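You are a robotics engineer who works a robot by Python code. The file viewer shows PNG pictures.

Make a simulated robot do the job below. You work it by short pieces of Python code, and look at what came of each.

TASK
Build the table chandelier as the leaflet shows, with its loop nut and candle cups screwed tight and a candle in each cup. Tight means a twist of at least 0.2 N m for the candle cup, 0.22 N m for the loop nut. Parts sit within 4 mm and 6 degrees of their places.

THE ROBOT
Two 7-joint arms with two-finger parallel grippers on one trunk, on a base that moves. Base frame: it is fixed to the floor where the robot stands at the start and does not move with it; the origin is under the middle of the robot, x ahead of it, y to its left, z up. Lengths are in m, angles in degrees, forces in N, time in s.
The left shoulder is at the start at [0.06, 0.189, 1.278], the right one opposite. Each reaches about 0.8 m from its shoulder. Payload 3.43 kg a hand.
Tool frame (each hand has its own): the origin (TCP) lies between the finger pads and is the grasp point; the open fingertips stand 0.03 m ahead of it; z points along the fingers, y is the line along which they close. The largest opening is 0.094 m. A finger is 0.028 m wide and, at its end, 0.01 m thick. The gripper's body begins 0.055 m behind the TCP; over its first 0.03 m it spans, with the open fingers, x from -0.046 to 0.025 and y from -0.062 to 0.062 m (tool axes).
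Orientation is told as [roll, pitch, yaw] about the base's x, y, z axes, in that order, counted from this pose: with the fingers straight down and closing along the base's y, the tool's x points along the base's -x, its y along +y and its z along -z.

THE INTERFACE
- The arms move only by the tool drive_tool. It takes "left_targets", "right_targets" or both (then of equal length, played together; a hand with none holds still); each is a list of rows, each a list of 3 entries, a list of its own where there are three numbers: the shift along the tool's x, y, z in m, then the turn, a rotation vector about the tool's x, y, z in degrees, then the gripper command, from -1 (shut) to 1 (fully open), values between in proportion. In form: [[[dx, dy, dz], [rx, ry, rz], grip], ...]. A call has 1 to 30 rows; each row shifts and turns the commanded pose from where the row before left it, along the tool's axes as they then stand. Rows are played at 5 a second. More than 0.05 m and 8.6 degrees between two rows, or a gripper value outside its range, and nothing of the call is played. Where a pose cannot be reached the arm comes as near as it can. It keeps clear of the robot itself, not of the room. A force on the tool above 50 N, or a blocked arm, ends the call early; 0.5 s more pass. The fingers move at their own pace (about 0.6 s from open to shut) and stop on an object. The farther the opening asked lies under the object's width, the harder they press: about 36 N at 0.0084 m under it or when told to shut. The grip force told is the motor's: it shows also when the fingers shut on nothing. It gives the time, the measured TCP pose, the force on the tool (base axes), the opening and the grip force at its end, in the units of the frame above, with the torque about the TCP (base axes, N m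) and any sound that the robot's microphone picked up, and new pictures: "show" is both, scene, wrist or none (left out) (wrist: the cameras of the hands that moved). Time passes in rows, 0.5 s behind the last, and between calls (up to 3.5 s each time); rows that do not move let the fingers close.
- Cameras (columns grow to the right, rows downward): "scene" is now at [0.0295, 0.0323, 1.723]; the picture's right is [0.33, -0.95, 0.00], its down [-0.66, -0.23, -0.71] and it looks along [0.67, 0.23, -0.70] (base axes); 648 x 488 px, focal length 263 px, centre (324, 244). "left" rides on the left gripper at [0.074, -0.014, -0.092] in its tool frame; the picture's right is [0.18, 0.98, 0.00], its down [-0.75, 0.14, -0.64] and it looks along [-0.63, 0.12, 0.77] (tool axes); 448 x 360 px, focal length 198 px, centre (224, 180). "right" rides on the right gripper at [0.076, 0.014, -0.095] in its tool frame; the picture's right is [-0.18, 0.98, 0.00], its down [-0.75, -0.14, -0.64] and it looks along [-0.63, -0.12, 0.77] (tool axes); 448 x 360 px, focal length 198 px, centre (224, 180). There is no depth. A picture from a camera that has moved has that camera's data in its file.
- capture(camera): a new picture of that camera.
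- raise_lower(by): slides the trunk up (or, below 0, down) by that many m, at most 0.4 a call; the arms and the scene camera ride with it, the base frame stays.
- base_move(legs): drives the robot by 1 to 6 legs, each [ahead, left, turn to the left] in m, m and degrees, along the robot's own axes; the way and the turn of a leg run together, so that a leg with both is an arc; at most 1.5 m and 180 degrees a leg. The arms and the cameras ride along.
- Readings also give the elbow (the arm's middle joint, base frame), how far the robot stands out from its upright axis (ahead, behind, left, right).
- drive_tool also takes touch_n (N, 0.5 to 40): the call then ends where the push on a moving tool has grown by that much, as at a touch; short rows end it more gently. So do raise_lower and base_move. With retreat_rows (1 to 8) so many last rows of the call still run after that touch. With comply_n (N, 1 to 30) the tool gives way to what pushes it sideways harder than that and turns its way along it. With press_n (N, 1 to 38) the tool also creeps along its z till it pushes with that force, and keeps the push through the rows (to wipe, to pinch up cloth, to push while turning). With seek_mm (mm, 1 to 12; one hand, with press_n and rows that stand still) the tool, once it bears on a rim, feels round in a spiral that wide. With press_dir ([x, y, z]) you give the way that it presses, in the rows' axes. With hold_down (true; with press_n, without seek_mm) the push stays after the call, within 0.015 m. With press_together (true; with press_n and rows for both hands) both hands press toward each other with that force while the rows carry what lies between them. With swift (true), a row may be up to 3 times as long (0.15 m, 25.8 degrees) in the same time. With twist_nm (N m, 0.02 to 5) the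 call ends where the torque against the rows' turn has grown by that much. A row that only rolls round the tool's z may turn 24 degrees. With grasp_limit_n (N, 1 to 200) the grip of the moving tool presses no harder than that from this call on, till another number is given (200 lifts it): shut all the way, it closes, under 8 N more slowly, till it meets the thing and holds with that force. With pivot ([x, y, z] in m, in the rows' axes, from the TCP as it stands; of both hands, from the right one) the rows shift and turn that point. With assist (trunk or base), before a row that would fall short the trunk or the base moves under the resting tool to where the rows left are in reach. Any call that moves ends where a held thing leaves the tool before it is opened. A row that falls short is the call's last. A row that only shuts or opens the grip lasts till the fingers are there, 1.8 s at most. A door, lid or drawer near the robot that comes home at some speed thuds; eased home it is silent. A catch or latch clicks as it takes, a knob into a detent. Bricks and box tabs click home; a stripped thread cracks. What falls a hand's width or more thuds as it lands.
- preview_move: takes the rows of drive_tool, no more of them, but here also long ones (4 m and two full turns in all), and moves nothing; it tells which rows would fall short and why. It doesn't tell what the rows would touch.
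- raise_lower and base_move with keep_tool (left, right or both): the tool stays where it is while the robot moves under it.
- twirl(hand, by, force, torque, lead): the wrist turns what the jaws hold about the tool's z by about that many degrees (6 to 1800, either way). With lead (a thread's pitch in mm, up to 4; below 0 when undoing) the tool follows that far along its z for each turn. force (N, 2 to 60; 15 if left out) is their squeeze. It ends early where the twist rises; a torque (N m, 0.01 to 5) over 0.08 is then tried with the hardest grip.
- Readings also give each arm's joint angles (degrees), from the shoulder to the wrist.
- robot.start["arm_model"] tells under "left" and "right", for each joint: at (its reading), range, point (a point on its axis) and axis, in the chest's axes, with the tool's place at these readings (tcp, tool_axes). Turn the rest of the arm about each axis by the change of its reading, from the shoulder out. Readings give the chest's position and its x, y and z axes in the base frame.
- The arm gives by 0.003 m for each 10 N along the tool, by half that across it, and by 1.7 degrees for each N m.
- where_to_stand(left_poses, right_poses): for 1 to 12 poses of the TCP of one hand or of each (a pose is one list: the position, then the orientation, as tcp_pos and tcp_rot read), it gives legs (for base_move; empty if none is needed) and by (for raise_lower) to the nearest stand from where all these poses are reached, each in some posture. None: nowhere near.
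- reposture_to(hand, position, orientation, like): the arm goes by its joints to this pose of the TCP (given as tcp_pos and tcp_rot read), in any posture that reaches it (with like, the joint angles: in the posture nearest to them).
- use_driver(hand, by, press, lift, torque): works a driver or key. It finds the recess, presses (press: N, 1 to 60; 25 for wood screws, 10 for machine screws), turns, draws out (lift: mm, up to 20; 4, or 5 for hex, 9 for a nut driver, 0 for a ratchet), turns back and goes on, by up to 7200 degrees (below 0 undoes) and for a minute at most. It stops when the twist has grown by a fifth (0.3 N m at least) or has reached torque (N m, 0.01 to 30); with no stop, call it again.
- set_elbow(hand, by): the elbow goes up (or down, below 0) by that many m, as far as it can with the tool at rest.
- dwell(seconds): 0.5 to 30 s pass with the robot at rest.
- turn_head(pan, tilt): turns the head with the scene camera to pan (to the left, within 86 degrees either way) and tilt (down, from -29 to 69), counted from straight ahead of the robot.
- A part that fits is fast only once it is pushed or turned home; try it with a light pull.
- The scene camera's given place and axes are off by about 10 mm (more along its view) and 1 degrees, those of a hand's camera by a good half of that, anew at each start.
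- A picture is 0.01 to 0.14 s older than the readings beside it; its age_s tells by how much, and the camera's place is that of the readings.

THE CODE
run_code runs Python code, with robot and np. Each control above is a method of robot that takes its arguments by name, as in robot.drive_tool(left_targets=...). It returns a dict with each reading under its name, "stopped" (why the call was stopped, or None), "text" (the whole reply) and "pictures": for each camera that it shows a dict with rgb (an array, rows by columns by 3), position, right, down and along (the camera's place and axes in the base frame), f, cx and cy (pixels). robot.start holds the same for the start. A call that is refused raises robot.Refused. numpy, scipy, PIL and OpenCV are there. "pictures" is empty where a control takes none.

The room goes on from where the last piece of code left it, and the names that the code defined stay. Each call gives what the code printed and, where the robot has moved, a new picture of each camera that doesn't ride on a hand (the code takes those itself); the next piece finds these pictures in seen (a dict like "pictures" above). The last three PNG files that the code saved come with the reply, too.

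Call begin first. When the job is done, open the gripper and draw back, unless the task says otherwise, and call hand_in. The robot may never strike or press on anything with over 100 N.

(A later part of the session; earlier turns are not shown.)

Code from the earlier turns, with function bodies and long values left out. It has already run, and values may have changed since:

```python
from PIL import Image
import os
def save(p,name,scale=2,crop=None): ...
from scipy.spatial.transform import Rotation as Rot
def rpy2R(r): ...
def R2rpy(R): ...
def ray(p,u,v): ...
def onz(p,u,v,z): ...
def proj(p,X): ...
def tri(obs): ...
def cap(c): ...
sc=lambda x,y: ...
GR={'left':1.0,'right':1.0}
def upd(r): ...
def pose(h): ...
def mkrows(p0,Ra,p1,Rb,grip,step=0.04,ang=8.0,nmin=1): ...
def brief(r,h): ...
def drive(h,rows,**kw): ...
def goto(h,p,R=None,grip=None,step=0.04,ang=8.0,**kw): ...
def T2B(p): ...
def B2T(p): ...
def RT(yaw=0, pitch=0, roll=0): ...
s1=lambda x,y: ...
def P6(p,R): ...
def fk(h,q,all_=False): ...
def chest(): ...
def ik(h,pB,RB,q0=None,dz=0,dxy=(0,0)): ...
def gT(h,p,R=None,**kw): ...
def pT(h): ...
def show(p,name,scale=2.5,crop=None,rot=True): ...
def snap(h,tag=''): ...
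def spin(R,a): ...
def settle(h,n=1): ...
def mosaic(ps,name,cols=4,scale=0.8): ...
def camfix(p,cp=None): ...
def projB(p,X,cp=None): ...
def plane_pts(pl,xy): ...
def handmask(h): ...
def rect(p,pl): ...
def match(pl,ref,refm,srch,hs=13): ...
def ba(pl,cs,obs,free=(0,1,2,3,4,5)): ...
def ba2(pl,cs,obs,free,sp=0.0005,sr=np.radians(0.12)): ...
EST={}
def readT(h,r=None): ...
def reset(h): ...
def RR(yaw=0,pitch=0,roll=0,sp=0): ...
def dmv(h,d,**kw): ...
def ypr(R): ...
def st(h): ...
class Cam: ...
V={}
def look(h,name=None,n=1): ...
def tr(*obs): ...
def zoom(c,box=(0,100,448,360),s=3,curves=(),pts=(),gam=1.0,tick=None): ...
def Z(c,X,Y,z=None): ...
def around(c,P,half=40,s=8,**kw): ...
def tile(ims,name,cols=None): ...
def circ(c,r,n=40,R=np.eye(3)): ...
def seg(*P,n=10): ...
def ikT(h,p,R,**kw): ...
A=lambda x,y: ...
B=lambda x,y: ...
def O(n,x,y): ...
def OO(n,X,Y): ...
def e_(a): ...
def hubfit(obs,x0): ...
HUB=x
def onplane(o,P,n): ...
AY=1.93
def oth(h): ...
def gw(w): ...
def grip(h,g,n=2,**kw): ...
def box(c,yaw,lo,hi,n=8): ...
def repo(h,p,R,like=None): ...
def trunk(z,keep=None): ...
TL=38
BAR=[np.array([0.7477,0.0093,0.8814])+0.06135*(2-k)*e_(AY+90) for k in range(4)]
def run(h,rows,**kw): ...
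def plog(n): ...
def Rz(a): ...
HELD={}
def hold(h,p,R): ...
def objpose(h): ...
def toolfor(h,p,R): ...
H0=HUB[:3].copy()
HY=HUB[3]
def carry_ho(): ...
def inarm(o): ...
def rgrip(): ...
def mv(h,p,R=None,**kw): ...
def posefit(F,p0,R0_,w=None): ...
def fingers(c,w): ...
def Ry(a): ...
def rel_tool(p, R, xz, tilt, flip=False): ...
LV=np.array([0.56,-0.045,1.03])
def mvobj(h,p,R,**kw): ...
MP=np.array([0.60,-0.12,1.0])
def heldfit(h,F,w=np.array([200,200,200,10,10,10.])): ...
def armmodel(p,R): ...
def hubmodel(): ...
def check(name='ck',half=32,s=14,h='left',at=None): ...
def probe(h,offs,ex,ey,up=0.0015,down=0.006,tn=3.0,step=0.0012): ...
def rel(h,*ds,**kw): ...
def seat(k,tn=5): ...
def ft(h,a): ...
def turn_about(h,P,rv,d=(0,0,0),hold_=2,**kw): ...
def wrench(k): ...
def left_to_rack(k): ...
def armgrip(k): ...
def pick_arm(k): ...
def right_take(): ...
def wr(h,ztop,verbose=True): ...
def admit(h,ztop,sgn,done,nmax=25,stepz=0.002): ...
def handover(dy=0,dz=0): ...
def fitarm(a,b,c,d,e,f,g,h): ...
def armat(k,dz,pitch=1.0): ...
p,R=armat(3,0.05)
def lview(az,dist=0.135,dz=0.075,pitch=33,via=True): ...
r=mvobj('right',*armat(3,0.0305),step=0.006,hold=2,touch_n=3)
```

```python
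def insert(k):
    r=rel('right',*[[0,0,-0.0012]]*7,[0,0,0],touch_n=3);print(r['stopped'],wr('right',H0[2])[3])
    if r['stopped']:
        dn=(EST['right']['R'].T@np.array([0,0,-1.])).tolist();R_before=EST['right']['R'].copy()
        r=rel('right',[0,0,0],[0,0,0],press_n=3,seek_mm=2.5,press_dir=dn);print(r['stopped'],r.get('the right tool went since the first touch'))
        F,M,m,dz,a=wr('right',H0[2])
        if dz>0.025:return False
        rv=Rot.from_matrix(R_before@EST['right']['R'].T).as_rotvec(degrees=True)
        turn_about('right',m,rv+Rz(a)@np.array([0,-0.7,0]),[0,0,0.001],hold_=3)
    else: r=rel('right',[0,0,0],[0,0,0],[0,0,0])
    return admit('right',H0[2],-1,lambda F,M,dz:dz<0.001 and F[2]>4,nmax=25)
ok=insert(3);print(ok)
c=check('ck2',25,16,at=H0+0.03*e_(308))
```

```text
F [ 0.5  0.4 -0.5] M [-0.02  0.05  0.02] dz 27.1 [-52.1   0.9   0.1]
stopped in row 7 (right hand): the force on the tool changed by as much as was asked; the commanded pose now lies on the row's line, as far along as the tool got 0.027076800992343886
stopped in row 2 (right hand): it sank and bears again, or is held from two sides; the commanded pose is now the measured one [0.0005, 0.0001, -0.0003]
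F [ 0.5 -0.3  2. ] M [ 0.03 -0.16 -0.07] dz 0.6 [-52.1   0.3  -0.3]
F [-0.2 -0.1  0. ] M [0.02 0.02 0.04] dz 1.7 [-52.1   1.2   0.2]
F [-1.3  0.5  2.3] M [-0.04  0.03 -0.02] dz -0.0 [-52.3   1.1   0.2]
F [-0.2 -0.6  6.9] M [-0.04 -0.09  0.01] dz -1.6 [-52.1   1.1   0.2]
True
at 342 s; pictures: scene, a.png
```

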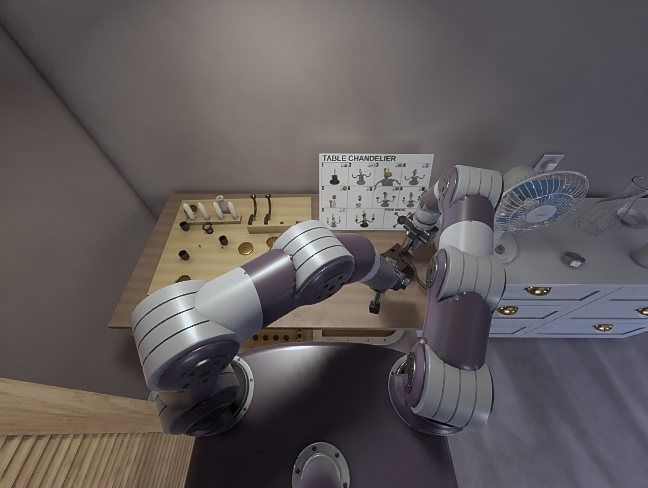

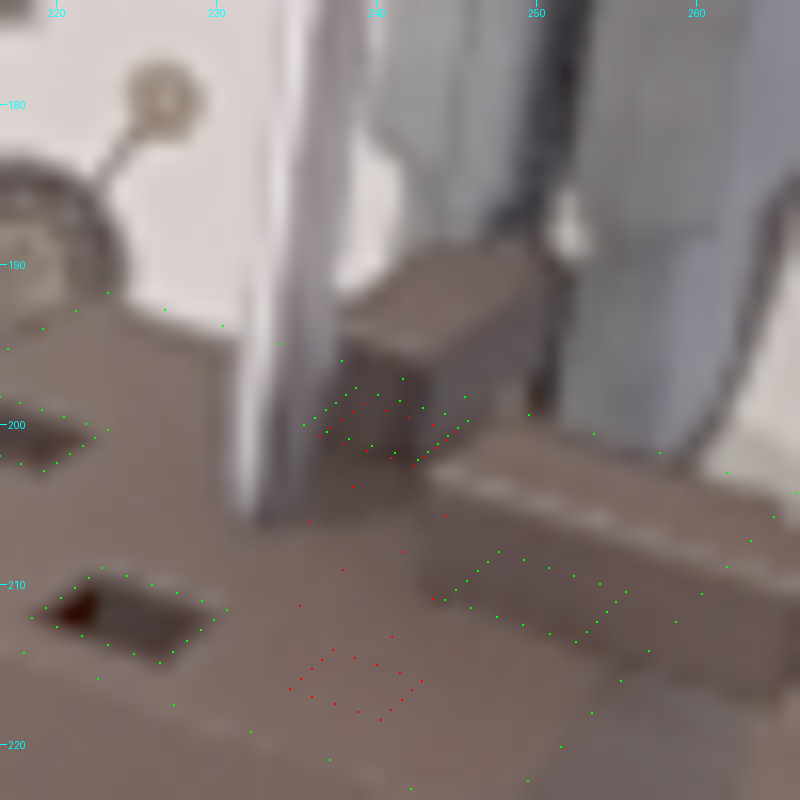

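```python
def release_arm(k):
    a=HY+90*k
    r=rel('right',[0,0,0.0012],[0,0,0])
    r=grip('right',gw(0.035),3)
    e=EST['right'];r=mv('right',e['p']+0.01*e_(a)+[0,0,0.06],step=0.012);r=dmv('right',[0,0,0.11],hold=1);st('right')
release_arm(3)
c=look('left','ck',2);zoom(c,(150,140,400,300),4,gam=0.6).save('b.png')
def left_to_rack(k):
    r=mv('left',[0.48,-0.20,1.10],RR(-45,25),grip=gw(0.035))
    r=mv('left',[0.62,-0.02,1.13],RR(-10,22));st('left')
    r=mv('right',[0.45,-0.42,1.17],RR(60));r=mv('right',[0.45,-0.32,1.19],RR(60));st('right')
    q,e=ikT('left',[0.68,0.03,1.13],RR(AY,28),q0=[0,35,30,75,0,10,0]);r=repo('left',[0.68,0.03,1.13],RR(AY,28),q);st('left')
    r=trunk(1.17)
    g=armgrip(k)
    r=mv('left',g+[-0.03,0,0.10],RR(AY,30))
    r=mv('left',g+[-0.012,0,0.035],RR(AY,TL),hold=1)
    r=mv('left',g+[-0.003,0,0.008],RR(AY,TL),hold=1)
    r=mv('left',g,RR(AY,TL),step=0.003,touch_n=4,hold=1);st('left');print(g)
    c=look('left','pg',2)
    zoom(c,(150,140,310,280),6,gam=0.6,curves=[box(b,AY,(0,-0.0065,-0.005),(0.031,0.0065,0.006)) for b in BAR]).save('a.png')
left_to_rack(1)
```

```text
right p [ 0.6163 -0.4763  1.1092] ypr [128.2  -2.   -0.5] F [-0.1  0.6 -0.6] T [0.01 0.04 0.  ] w 0.0353 ff 0.0 q [15.6, 46.7, -3.4, 82.7, -1.0, 51.9, -143.4] 
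left p [ 0.6172 -0.0188  1.1301] ypr [-10.   22.2   0.2] F [-0.2  0.6 -0.2] T [ 0.    0.04 -0.03] w 0.035 ff 0.0 q [-6.4, 38.9, -12.8, 113.6, 4.0, 18.1, -7.0] 
right p [ 0.4513 -0.3211  1.1894] ypr [59.8 -0.   0. ] F [ 0.3  0.1 -0.3] T [-0.    0.01  0.01] w 0.0353 ff 0.1 q [-3.2, 9.2, 3.1, 121.6, -0.1, 46.0, -56.6] 
left p [0.6809 0.03   1.1301] ypr [ 2.3 28.  -0.3] F [ 1.4 -0.3 -0.8] T [ 0.   -0.03 -0.02] w 0.035 ff 0.1 q [-1.5, 52.1, -27.5, 108.6, -4.6, 18.9, 7.7] 
left p [0.7448 0.071  0.91  ] ypr [ 1.8 38.  -0. ] F [ 0.   0.  -0.5] T [ 0.01 -0.01  0.01] w 0.035 ff 0.1 q [3.2, 76.0, -24.3, 94.9, -9.8, -4.7, 8.7] 
[0.7446 0.0706 0.9097]
at 365 s; pictures: scene, b.png, a.png
```

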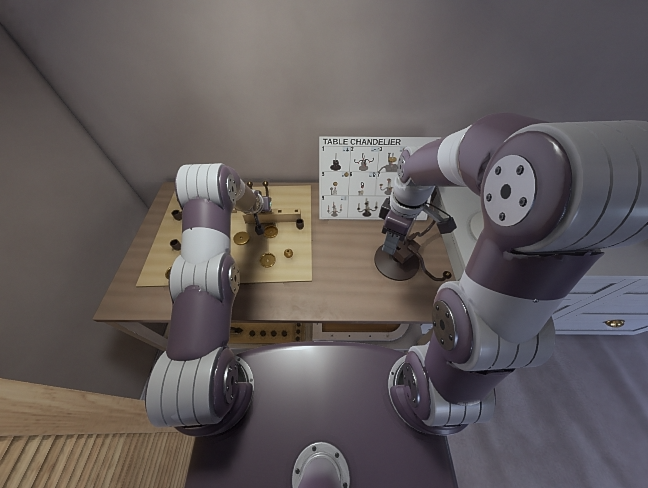

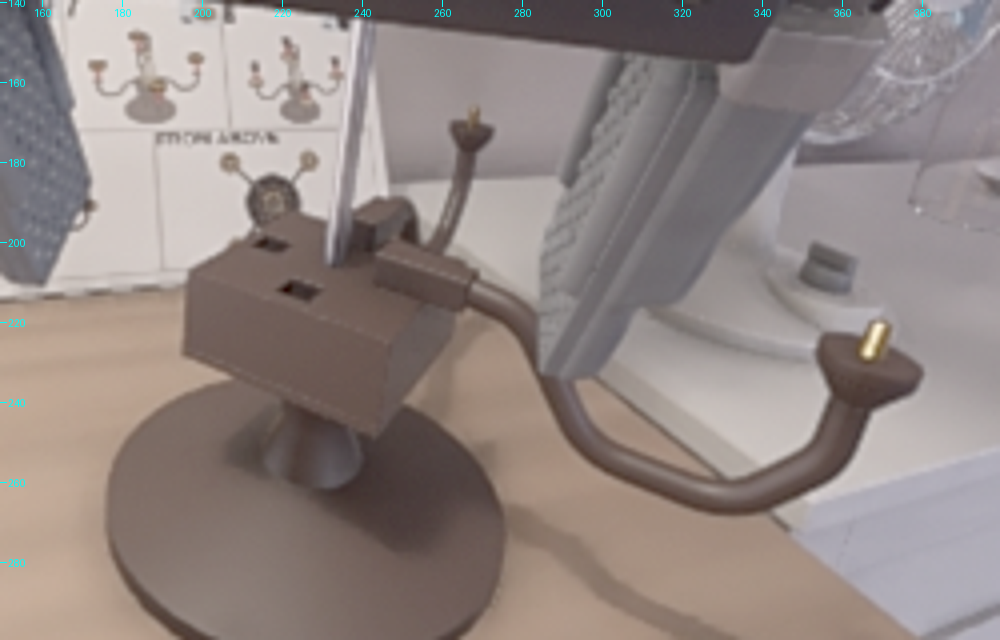

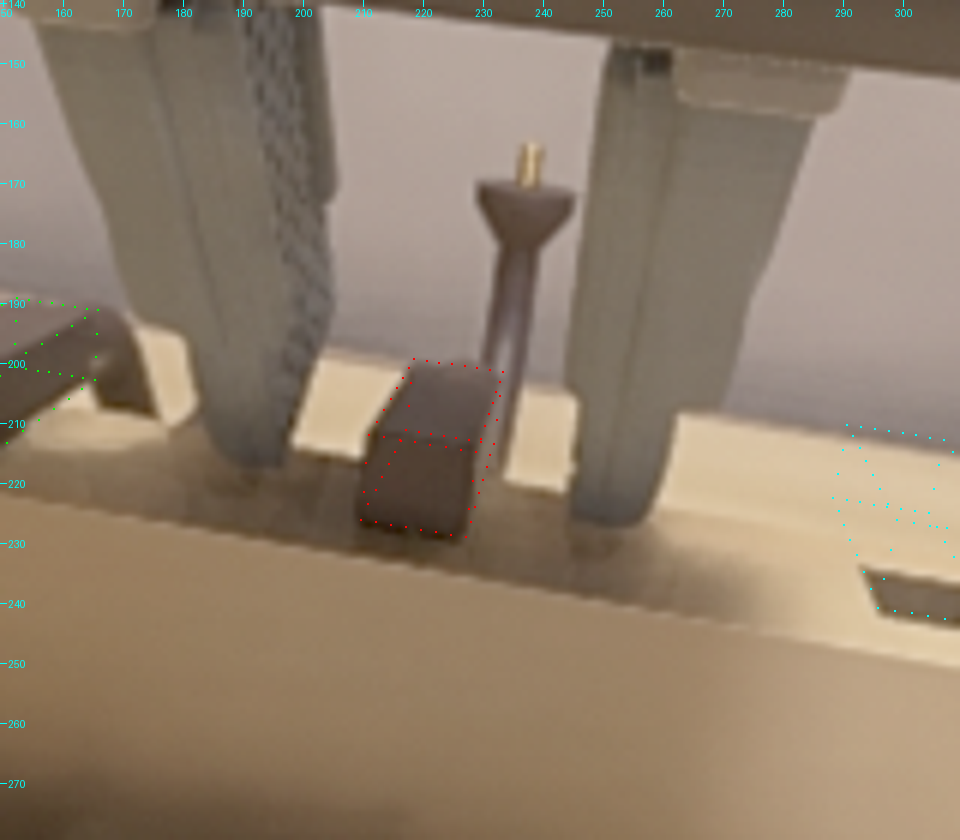

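```python
def pick_arm(k):
    r=grip('left',gw(0.02));r=grip('left',-1,3);st('left')
    assert 0.012<r['left_grip_width']<0.0142
    hold('left',BAR[k]-[0,0,0.0005],Rz(AY))
    r=turn_about('left',wr('left',0.875)[2],Rz(AY)@np.array([0,-0.8,0]),[0,0,0.002],hold_=3)
    ok=admit('left',0.875,+1,lambda F,M,dz:dz>0.010,stepz=0.003);assert ok
    r=dmv('left',[0,0,0.028],step=0.004,touch_n=10,hold=1);st('left');assert not r['stopped']
    r=dmv('left',[0,0,0.06],step=0.012);st('left');carry_ho()
pick_arm(1);right_take()
```

```text
left p [0.7446 0.0713 0.9099] ypr [ 1.9 37.8 -0. ] F [ 1.1  1.  -0.8] T [0.   0.   0.02] w 0.0135 ff 35.9 q [3.3, 75.9, -24.1, 94.6, -10.7, -4.4, 9.5] 
F [0.1 0.2 2.5] M [-0.01 -0.12  0.02] dz 0.9 [ 1.9 -0.   0. ]
F [ 0.7 -0.2  0. ] M [-0.03  0.03  0.05] dz 2.9 [ 1.8  1.  -0. ]
F [ 0.1 -0.1  0.3] M [0.01 0.01 0.  ] dz 5.9 [2.  0.9 0.1]
F [ 0.  -0.2  0. ] M [-0.    0.02  0.01] dz 9.2 [2.  0.9 0.1]
F [ 0.2  0.4 -0.1] M [ 0.02 -0.03  0.01] dz 12.2 [ 1.7  0.9 -0. ]
left p [0.7431 0.0716 0.9496] ypr [ 1.9 38.7 -0. ] F [ 0.2  0.7 -2.2] T [-0.01  0.18 -0.01] w 0.0135 ff 36.0 q [3.3, 69.6, -23.3, 97.9, -14.9, -3.2, 13.8] 
left p [0.7409 0.0722 1.0083] ypr [ 1.8 39.1 -0.4] F [ 0.2  0.7 -2.8] T [0.03 0.15 0.  ] w 0.0135 ff 35.8 q [3.4, 57.0, -12.7, 95.2, -133.4, -1.8, 132.2] 
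SHORT left [ 0.0364  0.056  -0.0457]
left p [0.7364 0.066  1.0143] ypr [ 0.4 37.3 -0.1] F [-0.4  0.7 -2.2] T [-0.01  0.14 -0.01] w 0.0135 ff 35.9 q [3.1, 55.9, -12.7, 94.8, -158.4, -4.9, 156.4] 
left p [ 0.6112 -0.0514  1.0408] ypr [-60.1  24.5   0.3] F [-0.4  0.1 -1.7] T [ 0.12  0.05 -0.01] w 0.0135 ff 36.4 q [-2.5, 43.1, -10.9, 106.0, -141.4, -34.0, 91.4] 
left p [ 0.5804 -0.0805  1.0192] ypr [-74.9  38.5  -0.1] F [ 0.3  0.2 -2.1] T [ 0.19  0.02 -0.01] w 0.0135 ff 35.6 q [0.4, 44.2, -6.0, 110.3, -114.5, -41.5, 49.8] 
None
right p [ 0.5302 -0.2085  1.1198] ypr [105.1  -0.2   0. ] F [-0.5 -1.1 -0.9] T [-0.01  0.03  0.02] w 0.0353 ff 0.1 q [-18.4, 26.7, 13.4, 97.1, -0.1, 42.6, -86.7] 
right p [ 0.5924 -0.1319  1.004 ] ypr [105.1  -0.    0.6] F [-0.4 -0.1 -0.2] T [0.   0.02 0.01] w 0.0353 ff 0.1 q [-24.4, 54.8, 10.9, 71.2, 0.1, 43.5, -80.8] 
left p [ 0.5792 -0.0799  1.0204] ypr [-74.8  38.   -0.2] F [-0.4 -0.1 -2.6] T [0.19 0.05 0.02] w 0.0135 ff 36.0 q [0.3, 54.6, -3.1, 107.3, -103.1, -37.7, 34.9] 
[ 0.5925 -0.1324  1.003 ]
at 392 s; pictures: scene, a.png
```

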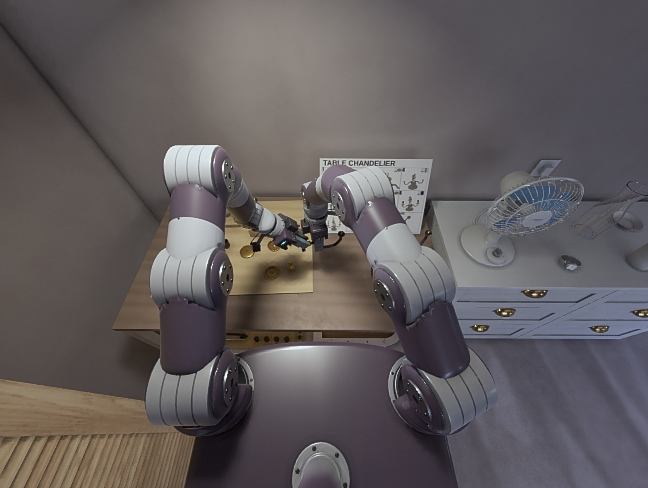

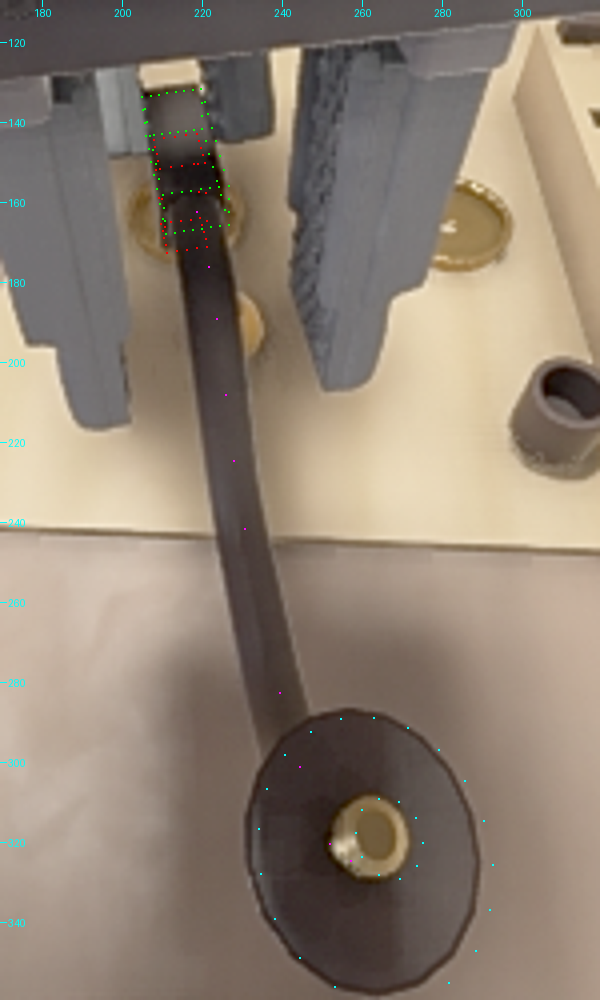

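```python
handover(0.0006,-0.0008)
```

```text
right p [ 0.5919 -0.1329  1.0037] ypr [105.   -0.2   0.1] F [ 1.7 -0.1  0. ] T [0.05 0.04 0.  ] w 0.0108 ff 36.1 q [-24.4, 54.5, 11.3, 71.7, -0.2, 42.6, -80.5] 
left p [ 0.5791 -0.0798  1.0206] ypr [-74.8  38.   -0.2] F [-1.8  1.1 -2.3] T [ 0.09 -0.   -0.01] w 0.0135 ff 35.9 q [0.3, 54.6, -3.1, 107.3, -103.1, -37.8, 34.9] 
left p [ 0.5596 -0.0461  1.0395] ypr [-60.3  41.8   0.5] F [-0.2  0.  -0.2] T [-0.03  0.06  0.02] w 0.0939 ff 0.2 q [5.1, 45.6, 2.9, 118.6, -79.1, -37.7, 18.4] 
right p [ 0.553  -0.1571  1.0109] ypr [30.3  0.2  0. ] F [-0.6  0.3 -1.6] T [ 0.05 -0.03 -0.02] w 0.0108 ff 36.3 q [-23.6, 44.2, 17.4, 83.5, -0.2, 34.6, -6.7]
at 403 s; pictures: scene, a.png
```

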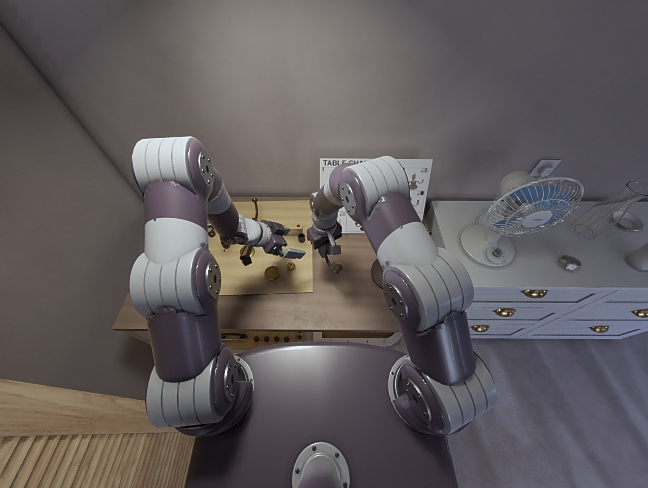

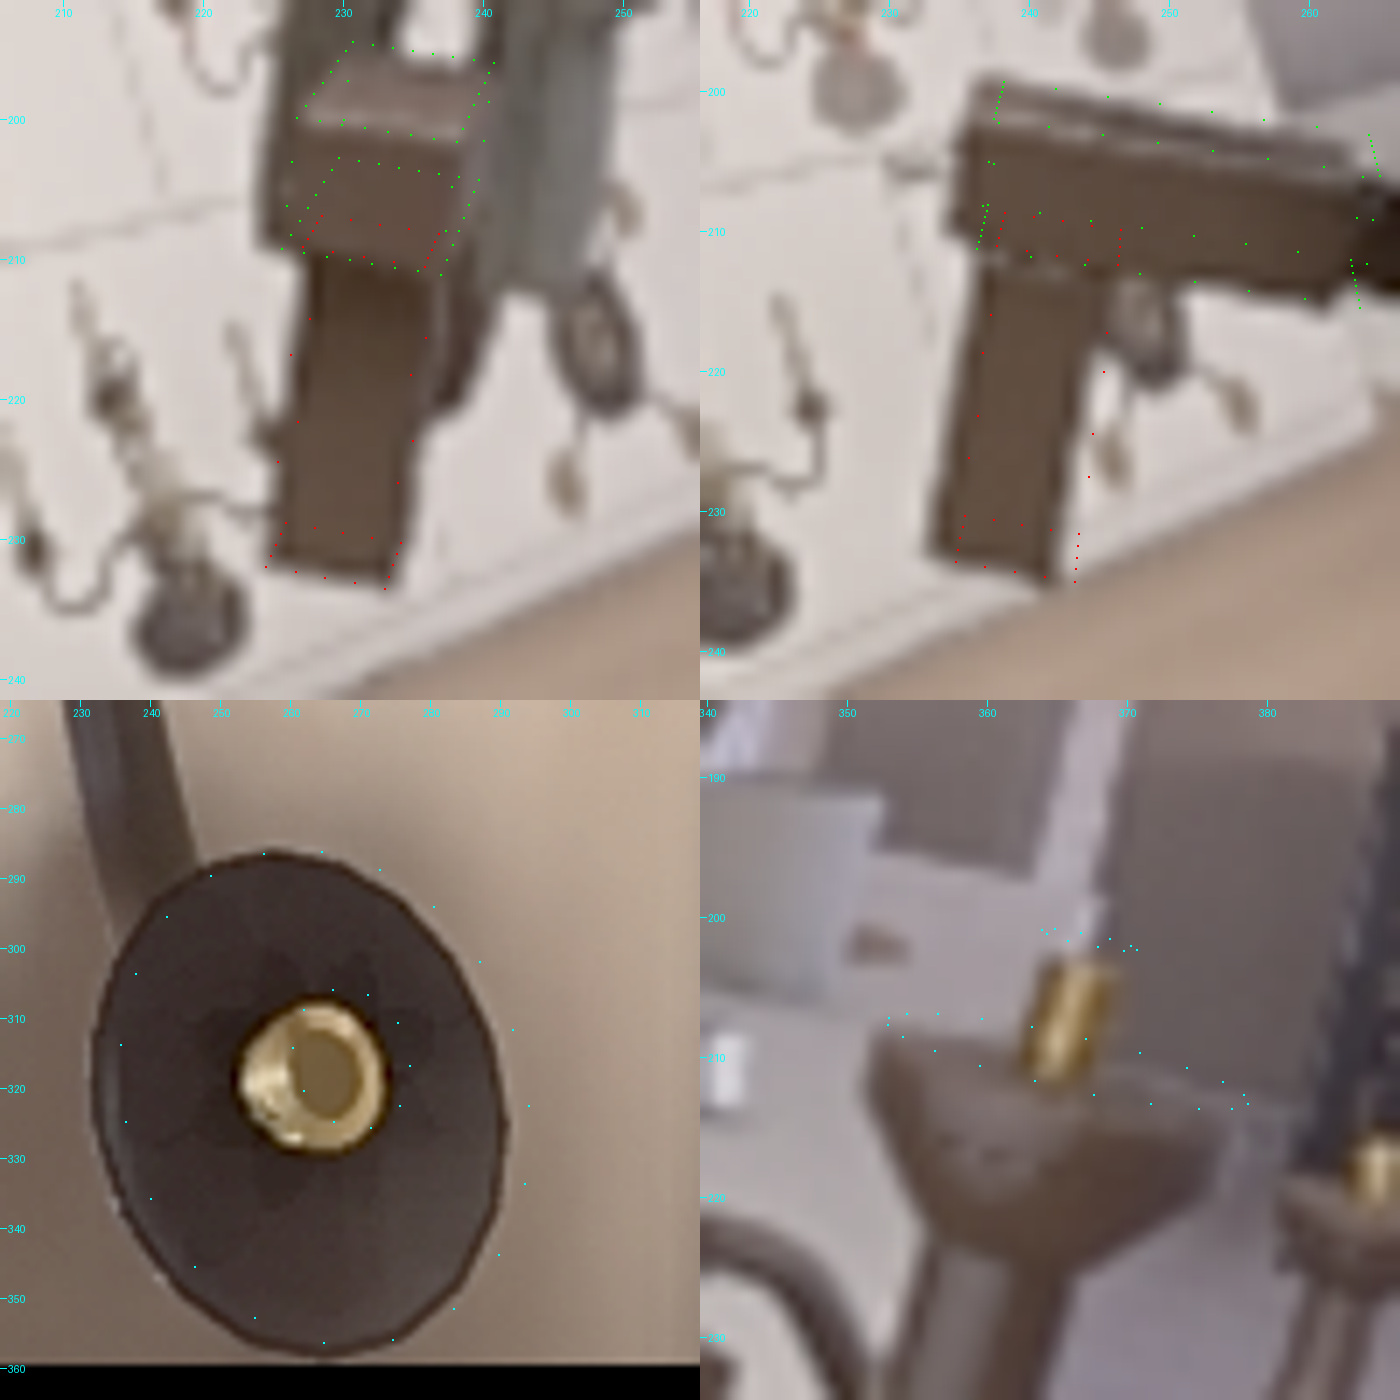

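```python
fitarm((268,565),(395,586),(925,556),(1055,586),(1080,962),(1050,1090),(327,1074),(300,1103))
r=mv('left',[0.52,0.10,1.07],RR(-50,30))
r=mvobj('right',[0.57,-0.24,1.05],Rz(-160),step=0.025)
r=mvobj('right',[0.57,-0.26,1.05],Rz(120),step=0.025,ang=6)
r=mvobj('right',[0.56,-0.28,1.04],Rz(38),step=0.025,ang=6);st('right')
p,R=armat(0,0.07);r=mvobj('right',p+0.025*R[:,0],R,step=0.025,ang=6);st('right')
p,R=armat(0,0.045);r=mvobj('right',p+0.003*R[:,0],R,step=0.01)
lview(135)
r=mvobj('right',*armat(0,0.0305),step=0.006,hold=2,touch_n=3);st('right')
c=check('ck1',25,16)
```

```text
fit [-0.1 -0.6  0.6] [-0.2  1.3 -0.2] [ 0.4  0.1 -0.2  0.1  1.5  0.1  0.7 -0.4  1.1  1.1  1.1  0.4  0.2  0.5  0.1 -2. ]
[-0.0536  0.0001  0.0113] [-179.9   -1.3   -0.3]
right p [ 0.6024 -0.2469  1.0517] ypr [-141.7   -1.2   -0.1] F [-0.3  0.4 -1.5] T [-0.01  0.04  0.  ] w 0.0108 ff 36.0 q [-10.8, 42.0, 15.2, 80.3, 1.0, 41.4, 151.8] 
right p [ 0.6427 -0.3504  1.0141] ypr [-142.2   -2.1   -0.2] F [-0.9  0.3 -2.3] T [-0.02 -0.01 -0.01] w 0.0108 ff 36.4 q [2.1, 52.3, 13.5, 70.2, 2.3, 42.5, 138.2] 
left p [ 0.4689 -0.3149  0.9998] ypr [-45.   32.8   0.1] F [ 0.9 -0.9  0. ] T [-0.01 -0.03  0.  ] w 0.0939 ff 0.1 q [-48.0, 42.9, 19.1, 102.2, 6.1, -17.2, -3.3] 
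right p [ 0.6221 -0.3664  0.9738] ypr [-141.8   -2.6   -0.3] F [-0.1 -0.1 -1.5] T [-0.03  0.04  0.02] w 0.0108 ff 35.7 q [4.1, 53.3, 17.4, 73.1, 3.4, 34.4, 134.8]
at 421 s; pictures: scene, a.png
```

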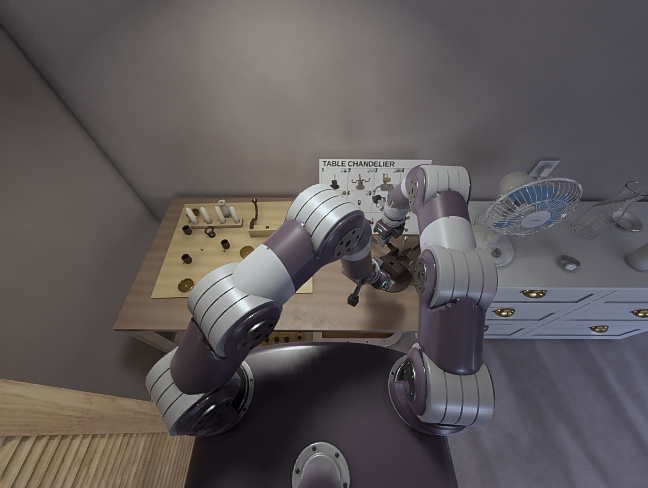

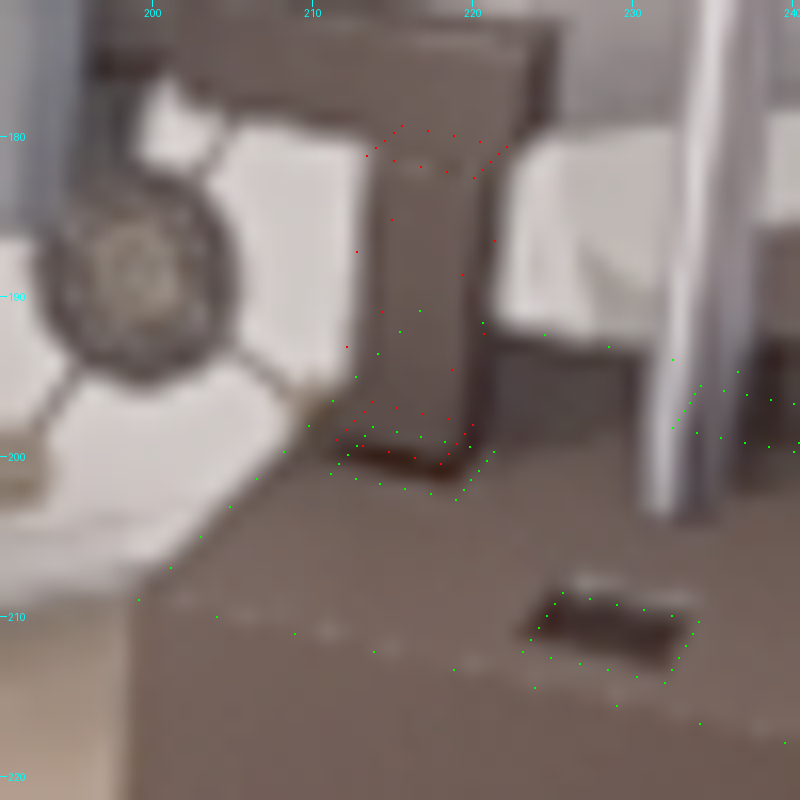

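```python
r=rel('right',0.001*e_(38),[0,0,0])
ok=insert(0);print(ok)
c=check('ck2',25,16,at=H0+0.03*e_(38))
```

```text
F [ 0.1 -0.3  0.5] M [-0.02  0.    0.03] dz 26.0 [38.2  1.3  0. ]
stopped in row 6 (right hand): the force on the tool changed by as much as was asked; the commanded pose now lies on the row's line, as far along as the tool got 0.025956090908859752
stopped in row 2 (right hand): it sank and bears again, or is held from two sides; the commanded pose is now the measured one [0.0003, 0.0, -0.0272]
F [-0.2 -0.2  0.8] M [-0.   -0.05 -0.02] dz 0.3 [38.2  0.4 -0.2]
F [-0.4  0.2 -0.1] M [ 0.  0. -0.] dz 1.5 [38.4  1.8  0.1]
F [0.2 0.1 1.8] M [-0.02  0.09  0.  ] dz -0.5 [38.4  1.8 -0.1]
F [0.5 0.1 6.4] M [-0.02 -0.06  0.03] dz -1.9 [38.4  1.3 -0.1]
True
at 433 s; pictures: scene, a.png
```

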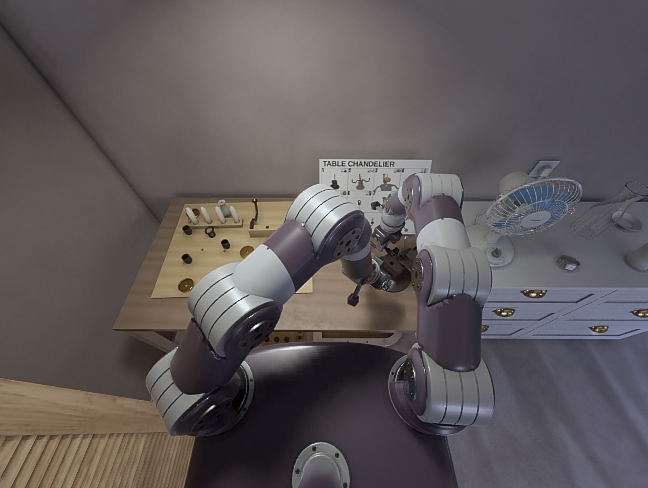

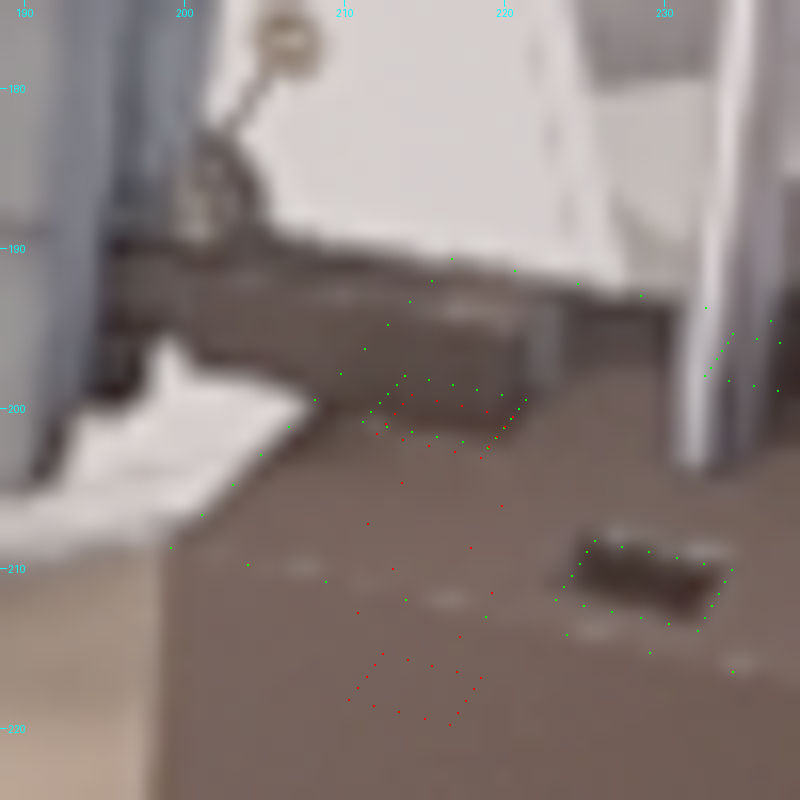

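```python
release_arm(0)
r=mv('left',[0.48,-0.17,1.10],RR(-45,25),grip=gw(0.035))
r=mv('left',[0.62,0.05,1.13],RR(-10,22));st('left')
r=mv('right',[0.56,-0.36,1.13],RR(-40));r=mv('right',[0.45,-0.32,1.19],RR(60));st('right')
q,e=ikT('left',[0.68,0.12,1.13],RR(AY,28),q0=[0,35,30,75,0,10,0]);print(q)
r=repo('left',[0.68,0.12,1.13],RR(AY,28),q);st('left')
r=upd(robot.set_elbow(hand='left',by=-0.08));reset('left');reset('right');st('left')
r=trunk(1.17)
g=armgrip(0)
r=mv('left',g+[-0.03,0,0.10],RR(AY,30));st('left')
r=mv('left',g+[-0.012,0,0.035],RR(AY,TL),hold=1)
r=mv('left',g+[-0.003,0,0.008],RR(AY,TL),hold=1)
r=mv('left',g,RR(AY,TL),step=0.003,touch_n=4,hold=1);st('left');print(g)
c=look('left','pg',2)
zoom(c,(150,140,310,280),6,gam=0.6,curves=[box(b,AY,(0,-0.0065,-0.005),(0.031,0.0065,0.006)) for b in BAR]).save('a.png')
```

```text
right p [ 0.6295 -0.361   1.1128] ypr [-141.6   -3.    -0.2] F [ 0.3 -0.7 -0.1] T [0.03 0.   0.03] w 0.0354 ff 0.1 q [3.4, 39.5, 12.0, 76.2, 2.7, 50.1, 136.4] 
SHORT left [ 0.0019 -0.0034  0.0014]
SHORT left [-0.0026  0.0029 -0.0027]
left p [0.6174 0.0529 1.1273] ypr [-10.4  22.3   0.4] F [-0.1  0.7  0.1] T [-0.   -0.02  0.02] w 0.0351 ff 0.0 q [3.7, 40.6, -13.7, 115.1, -162.7, -16.9, 150.4] 
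right p [ 0.4501 -0.3192  1.1897] ypr [60.3 -0.2  0. ] F [0.5 0.4 0.4] T [ 0.    0.   -0.01] w 0.0354 ff 0.1 q [-3.6, 1.2, 19.6, 113.0, -0.3, 46.2, -56.5] 
[ 10.  28.  28.  76.  11.  21. -17.]
left p [0.6809 0.1205 1.1284] ypr [ 1.8 28.1  0.1] F [-1.  -0.5 -0.5] T [-0.02 -0.05  0.  ] w 0.0351 ff 0.1 q [9.8, 52.9, -27.4, 106.8, 10.7, 20.0, -17.1] 
left p [0.6809 0.1205 1.1284] ypr [ 1.8 28.1  0.1] F [-0.5  0.2  1.2] T [ 0.01 -0.02  0.02] w 0.0351 ff 0.0 q [9.8, 52.0, -27.5, 106.3, 9.8, 21.7, -16.1] 
left p [0.7119 0.1311 1.0091] ypr [ 1.8 29.8  0. ] F [-0.1 -0.5 -0.1] T [-0.04 -0.03  0.02] w 0.0351 ff 0.0 q [10.6, 60.4, -23.0, 97.7, 16.1, 15.9, -23.0] 
left p [0.7426 0.1322 0.9102] ypr [ 1.4 38.3  0.5] F [-0.4 -0.2 -0.5] T [ 0.01  0.02 -0.02] w 0.0351 ff 0.0 q [10.4, 78.5, -27.7, 94.5, 124.5, 6.2, -131.7] 
[0.7426 0.1319 0.9097]
at 461 s; pictures: scene, a.png
```

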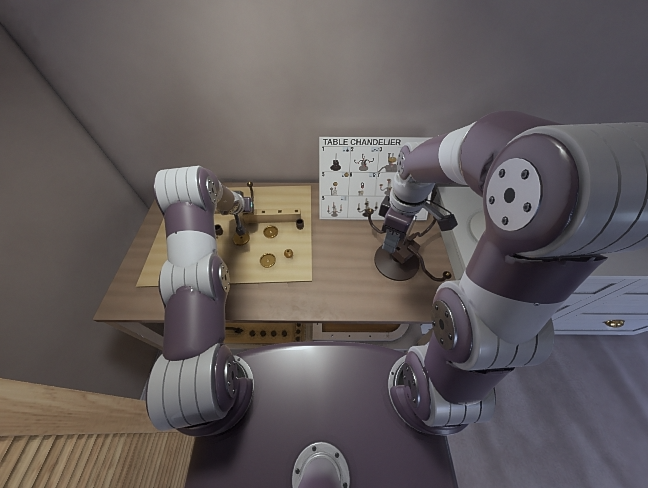

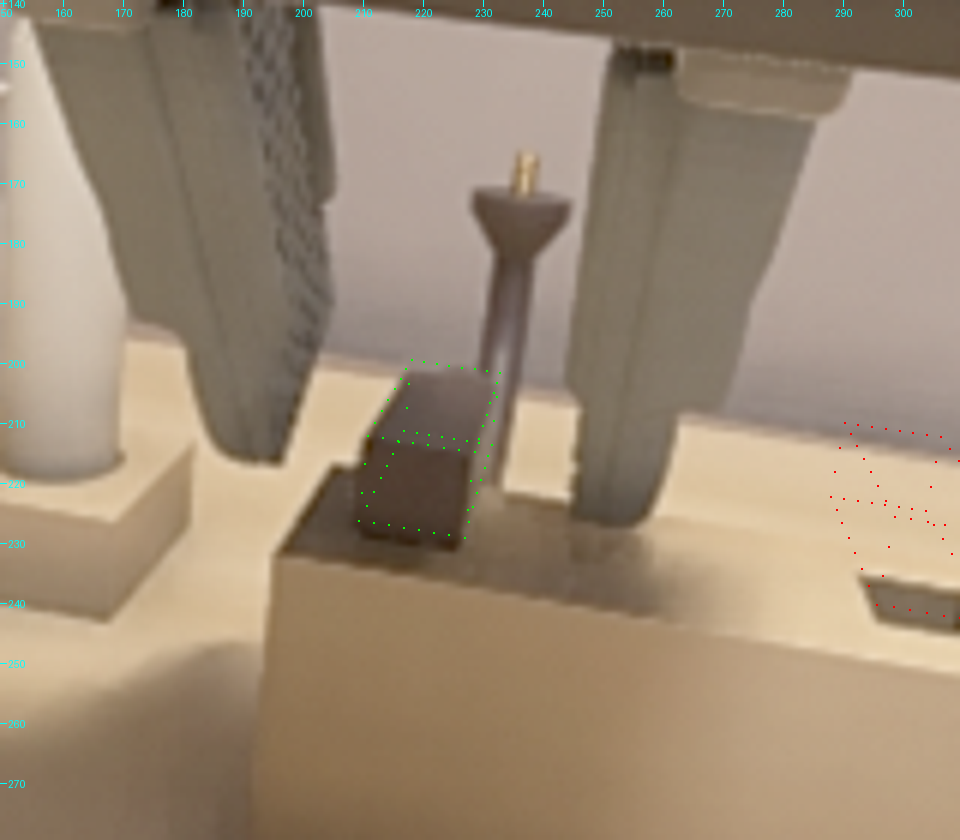

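```python
r=mv('left',g+[0,0.0003,-0.001],RR(AY,TL),hold=2);st('left')
pick_arm(0);right_take()
```

```text
left p [0.743  0.1326 0.9089] ypr [ 2.2 37.9 -0.3] F [-0.1 -0.   0.4] T [ 0.02 -0.01  0.02] w 0.0351 ff 0.1 q [10.5, 76.5, -23.4, 92.2, 119.3, 6.1, -126.0] 
left p [0.7432 0.133  0.9091] ypr [ 2.2 37.8 -0.3] F [ 1.2  1.3 -0.6] T [-0.01 -0.05  0.03] w 0.0134 ff 36.1 q [10.6, 76.1, -22.6, 91.7, 118.0, 6.0, -124.7] 
F [0.3 0.8 2.3] M [-0.05 -0.16  0.02] dz 0.9 [ 1.9 -0.   0. ]
F [ 0.5  0.7 -0.1] M [-0.02  0.    0.  ] dz 2.8 [1.9 0.5 0. ]
F [ 0.3  1.6 -0. ] M [-0.04  0.03 -0.04] dz 6.0 [2.  0.5 0.1]
F [ 1.6 -0.   0.1] M [ 0.02 -0.08 -0.05] dz 9.0 [2.  0.8 0. ]
F [0.9 1.  0.1] M [ 0.02  0.04 -0.01] dz 12.0 [1.9 0.9 0.1]
left p [0.7423 0.1336 0.9485] ypr [ 2.3 38.8 -0.4] F [-0.6 -0.8 -1. ] T [ 0.03  0.14 -0.01] w 0.0134 ff 36.1 q [10.8, 68.5, -18.8, 93.6, 108.6, 6.0, -115.3] 
left p [0.7425 0.1329 1.0094] ypr [ 2.3 38.8 -0.5] F [-0.6  0.1 -2.1] T [0.   0.16 0.03] w 0.0134 ff 36.6 q [10.7, 57.7, -12.9, 92.0, 52.0, 7.2, -58.3] 
left p [0.6994 0.0099 1.0603] ypr [-10.   22.1   0.4] F [-0.3 -0.2 -2.9] T [0.02 0.12 0.  ] w 0.0134 ff 35.8 q [-2.1, 50.2, -14.5, 89.9, 4.7, 32.3, -11.2] 
left p [ 0.6107 -0.0496  1.0383] ypr [-60.1  25.2  -0.1] F [ 0.8  0.1 -1.5] T [0.17 0.13 0.  ] w 0.0134 ff 35.8 q [-1.8, 41.6, -8.5, 105.3, 39.9, 34.5, -90.3] 
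left p [ 0.5795 -0.0795  1.0192] ypr [-74.9  38.    0.2] F [ 0.8 -0.7 -1. ] T [0.15 0.02 0.03] w 0.0134 ff 36.4 q [0.3, 41.8, -3.4, 109.4, 64.6, 41.2, -128.9] 
None
right p [ 0.5289 -0.2104  1.12  ] ypr [105.   -0.    0.1] F [0.2 0.1 0. ] T [-0.01 -0.   -0.01] w 0.0354 ff 0.0 q [-18.1, 37.4, -7.9, 109.3, -0.1, 41.2, -86.9] 
right p [ 0.5932 -0.1323  1.0051] ypr [104.9   0.2  -0.2] F [-0.5 -0.4 -0.9] T [ 0.    0.   -0.01] w 0.0354 ff 0.0 q [-24.3, 62.7, -6.7, 83.0, 0.2, 40.7, -80.9] 
left p [ 0.5801 -0.0798  1.0213] ypr [-75.2  37.9  -0.1] F [ 0.2  0.3 -2. ] T [ 0.17  0.03 -0.01] w 0.0134 ff 36.1 q [0.3, 56.5, -6.9, 108.8, 76.2, 37.8, -144.6] 
[ 0.5926 -0.1318  1.0046]
at 487 s; pictures: scene, a.png
```

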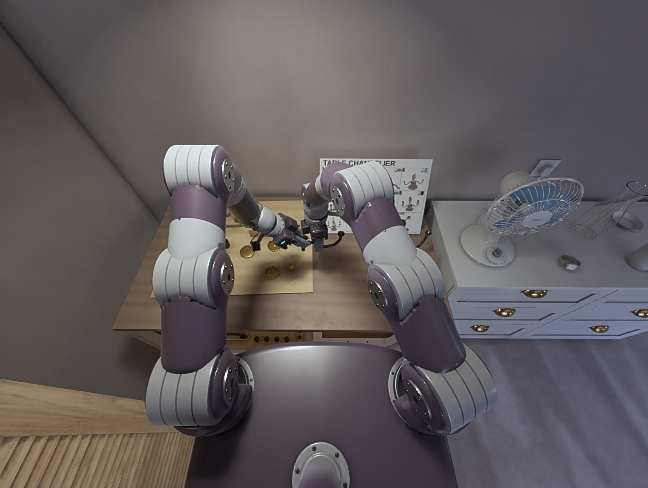

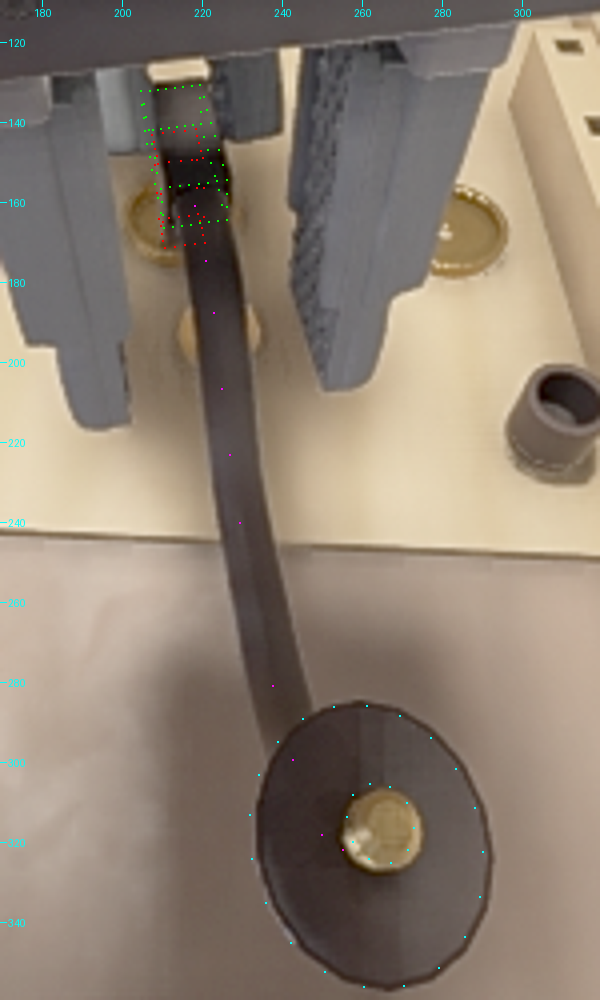

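```python
handover(-0.0010,0.0)
```

```text
right p [ 0.5936 -0.1323  1.0031] ypr [104.8   0.1  -0.1] F [ 1.3  2.4 -0.2] T [ 0.07 -0.02 -0.01] w 0.0104 ff 36.0 q [-24.2, 63.0, -6.7, 82.6, 0.2, 40.9, -80.9] 
left p [ 0.5801 -0.0796  1.0213] ypr [-75.2  38.   -0.2] F [-0.8 -0.4 -1.9] T [ 0.06  0.1  -0.06] w 0.0134 ff 35.8 q [0.3, 56.6, -6.9, 108.8, 76.1, 37.9, -144.5] 
left p [ 0.5609 -0.0447  1.0401] ypr [-60.   42.    0.1] F [ 0.5 -0.4 -0.4] T [0.01 0.02 0.  ] w 0.0941 ff 0.1 q [5.3, 47.9, -1.4, 120.3, 99.9, 38.1, -160.8] 
right p [ 0.5544 -0.1561  1.0097] ypr [30.4  0.5 -0.1] F [-0.1 -0.1 -1.6] T [ 0.03 -0.03 -0.02] w 0.0104 ff 36.4 q [-23.6, 53.0, -0.4, 94.5, -0.2, 32.3, -6.6]
at 498 s; pictures: scene, a.png
```

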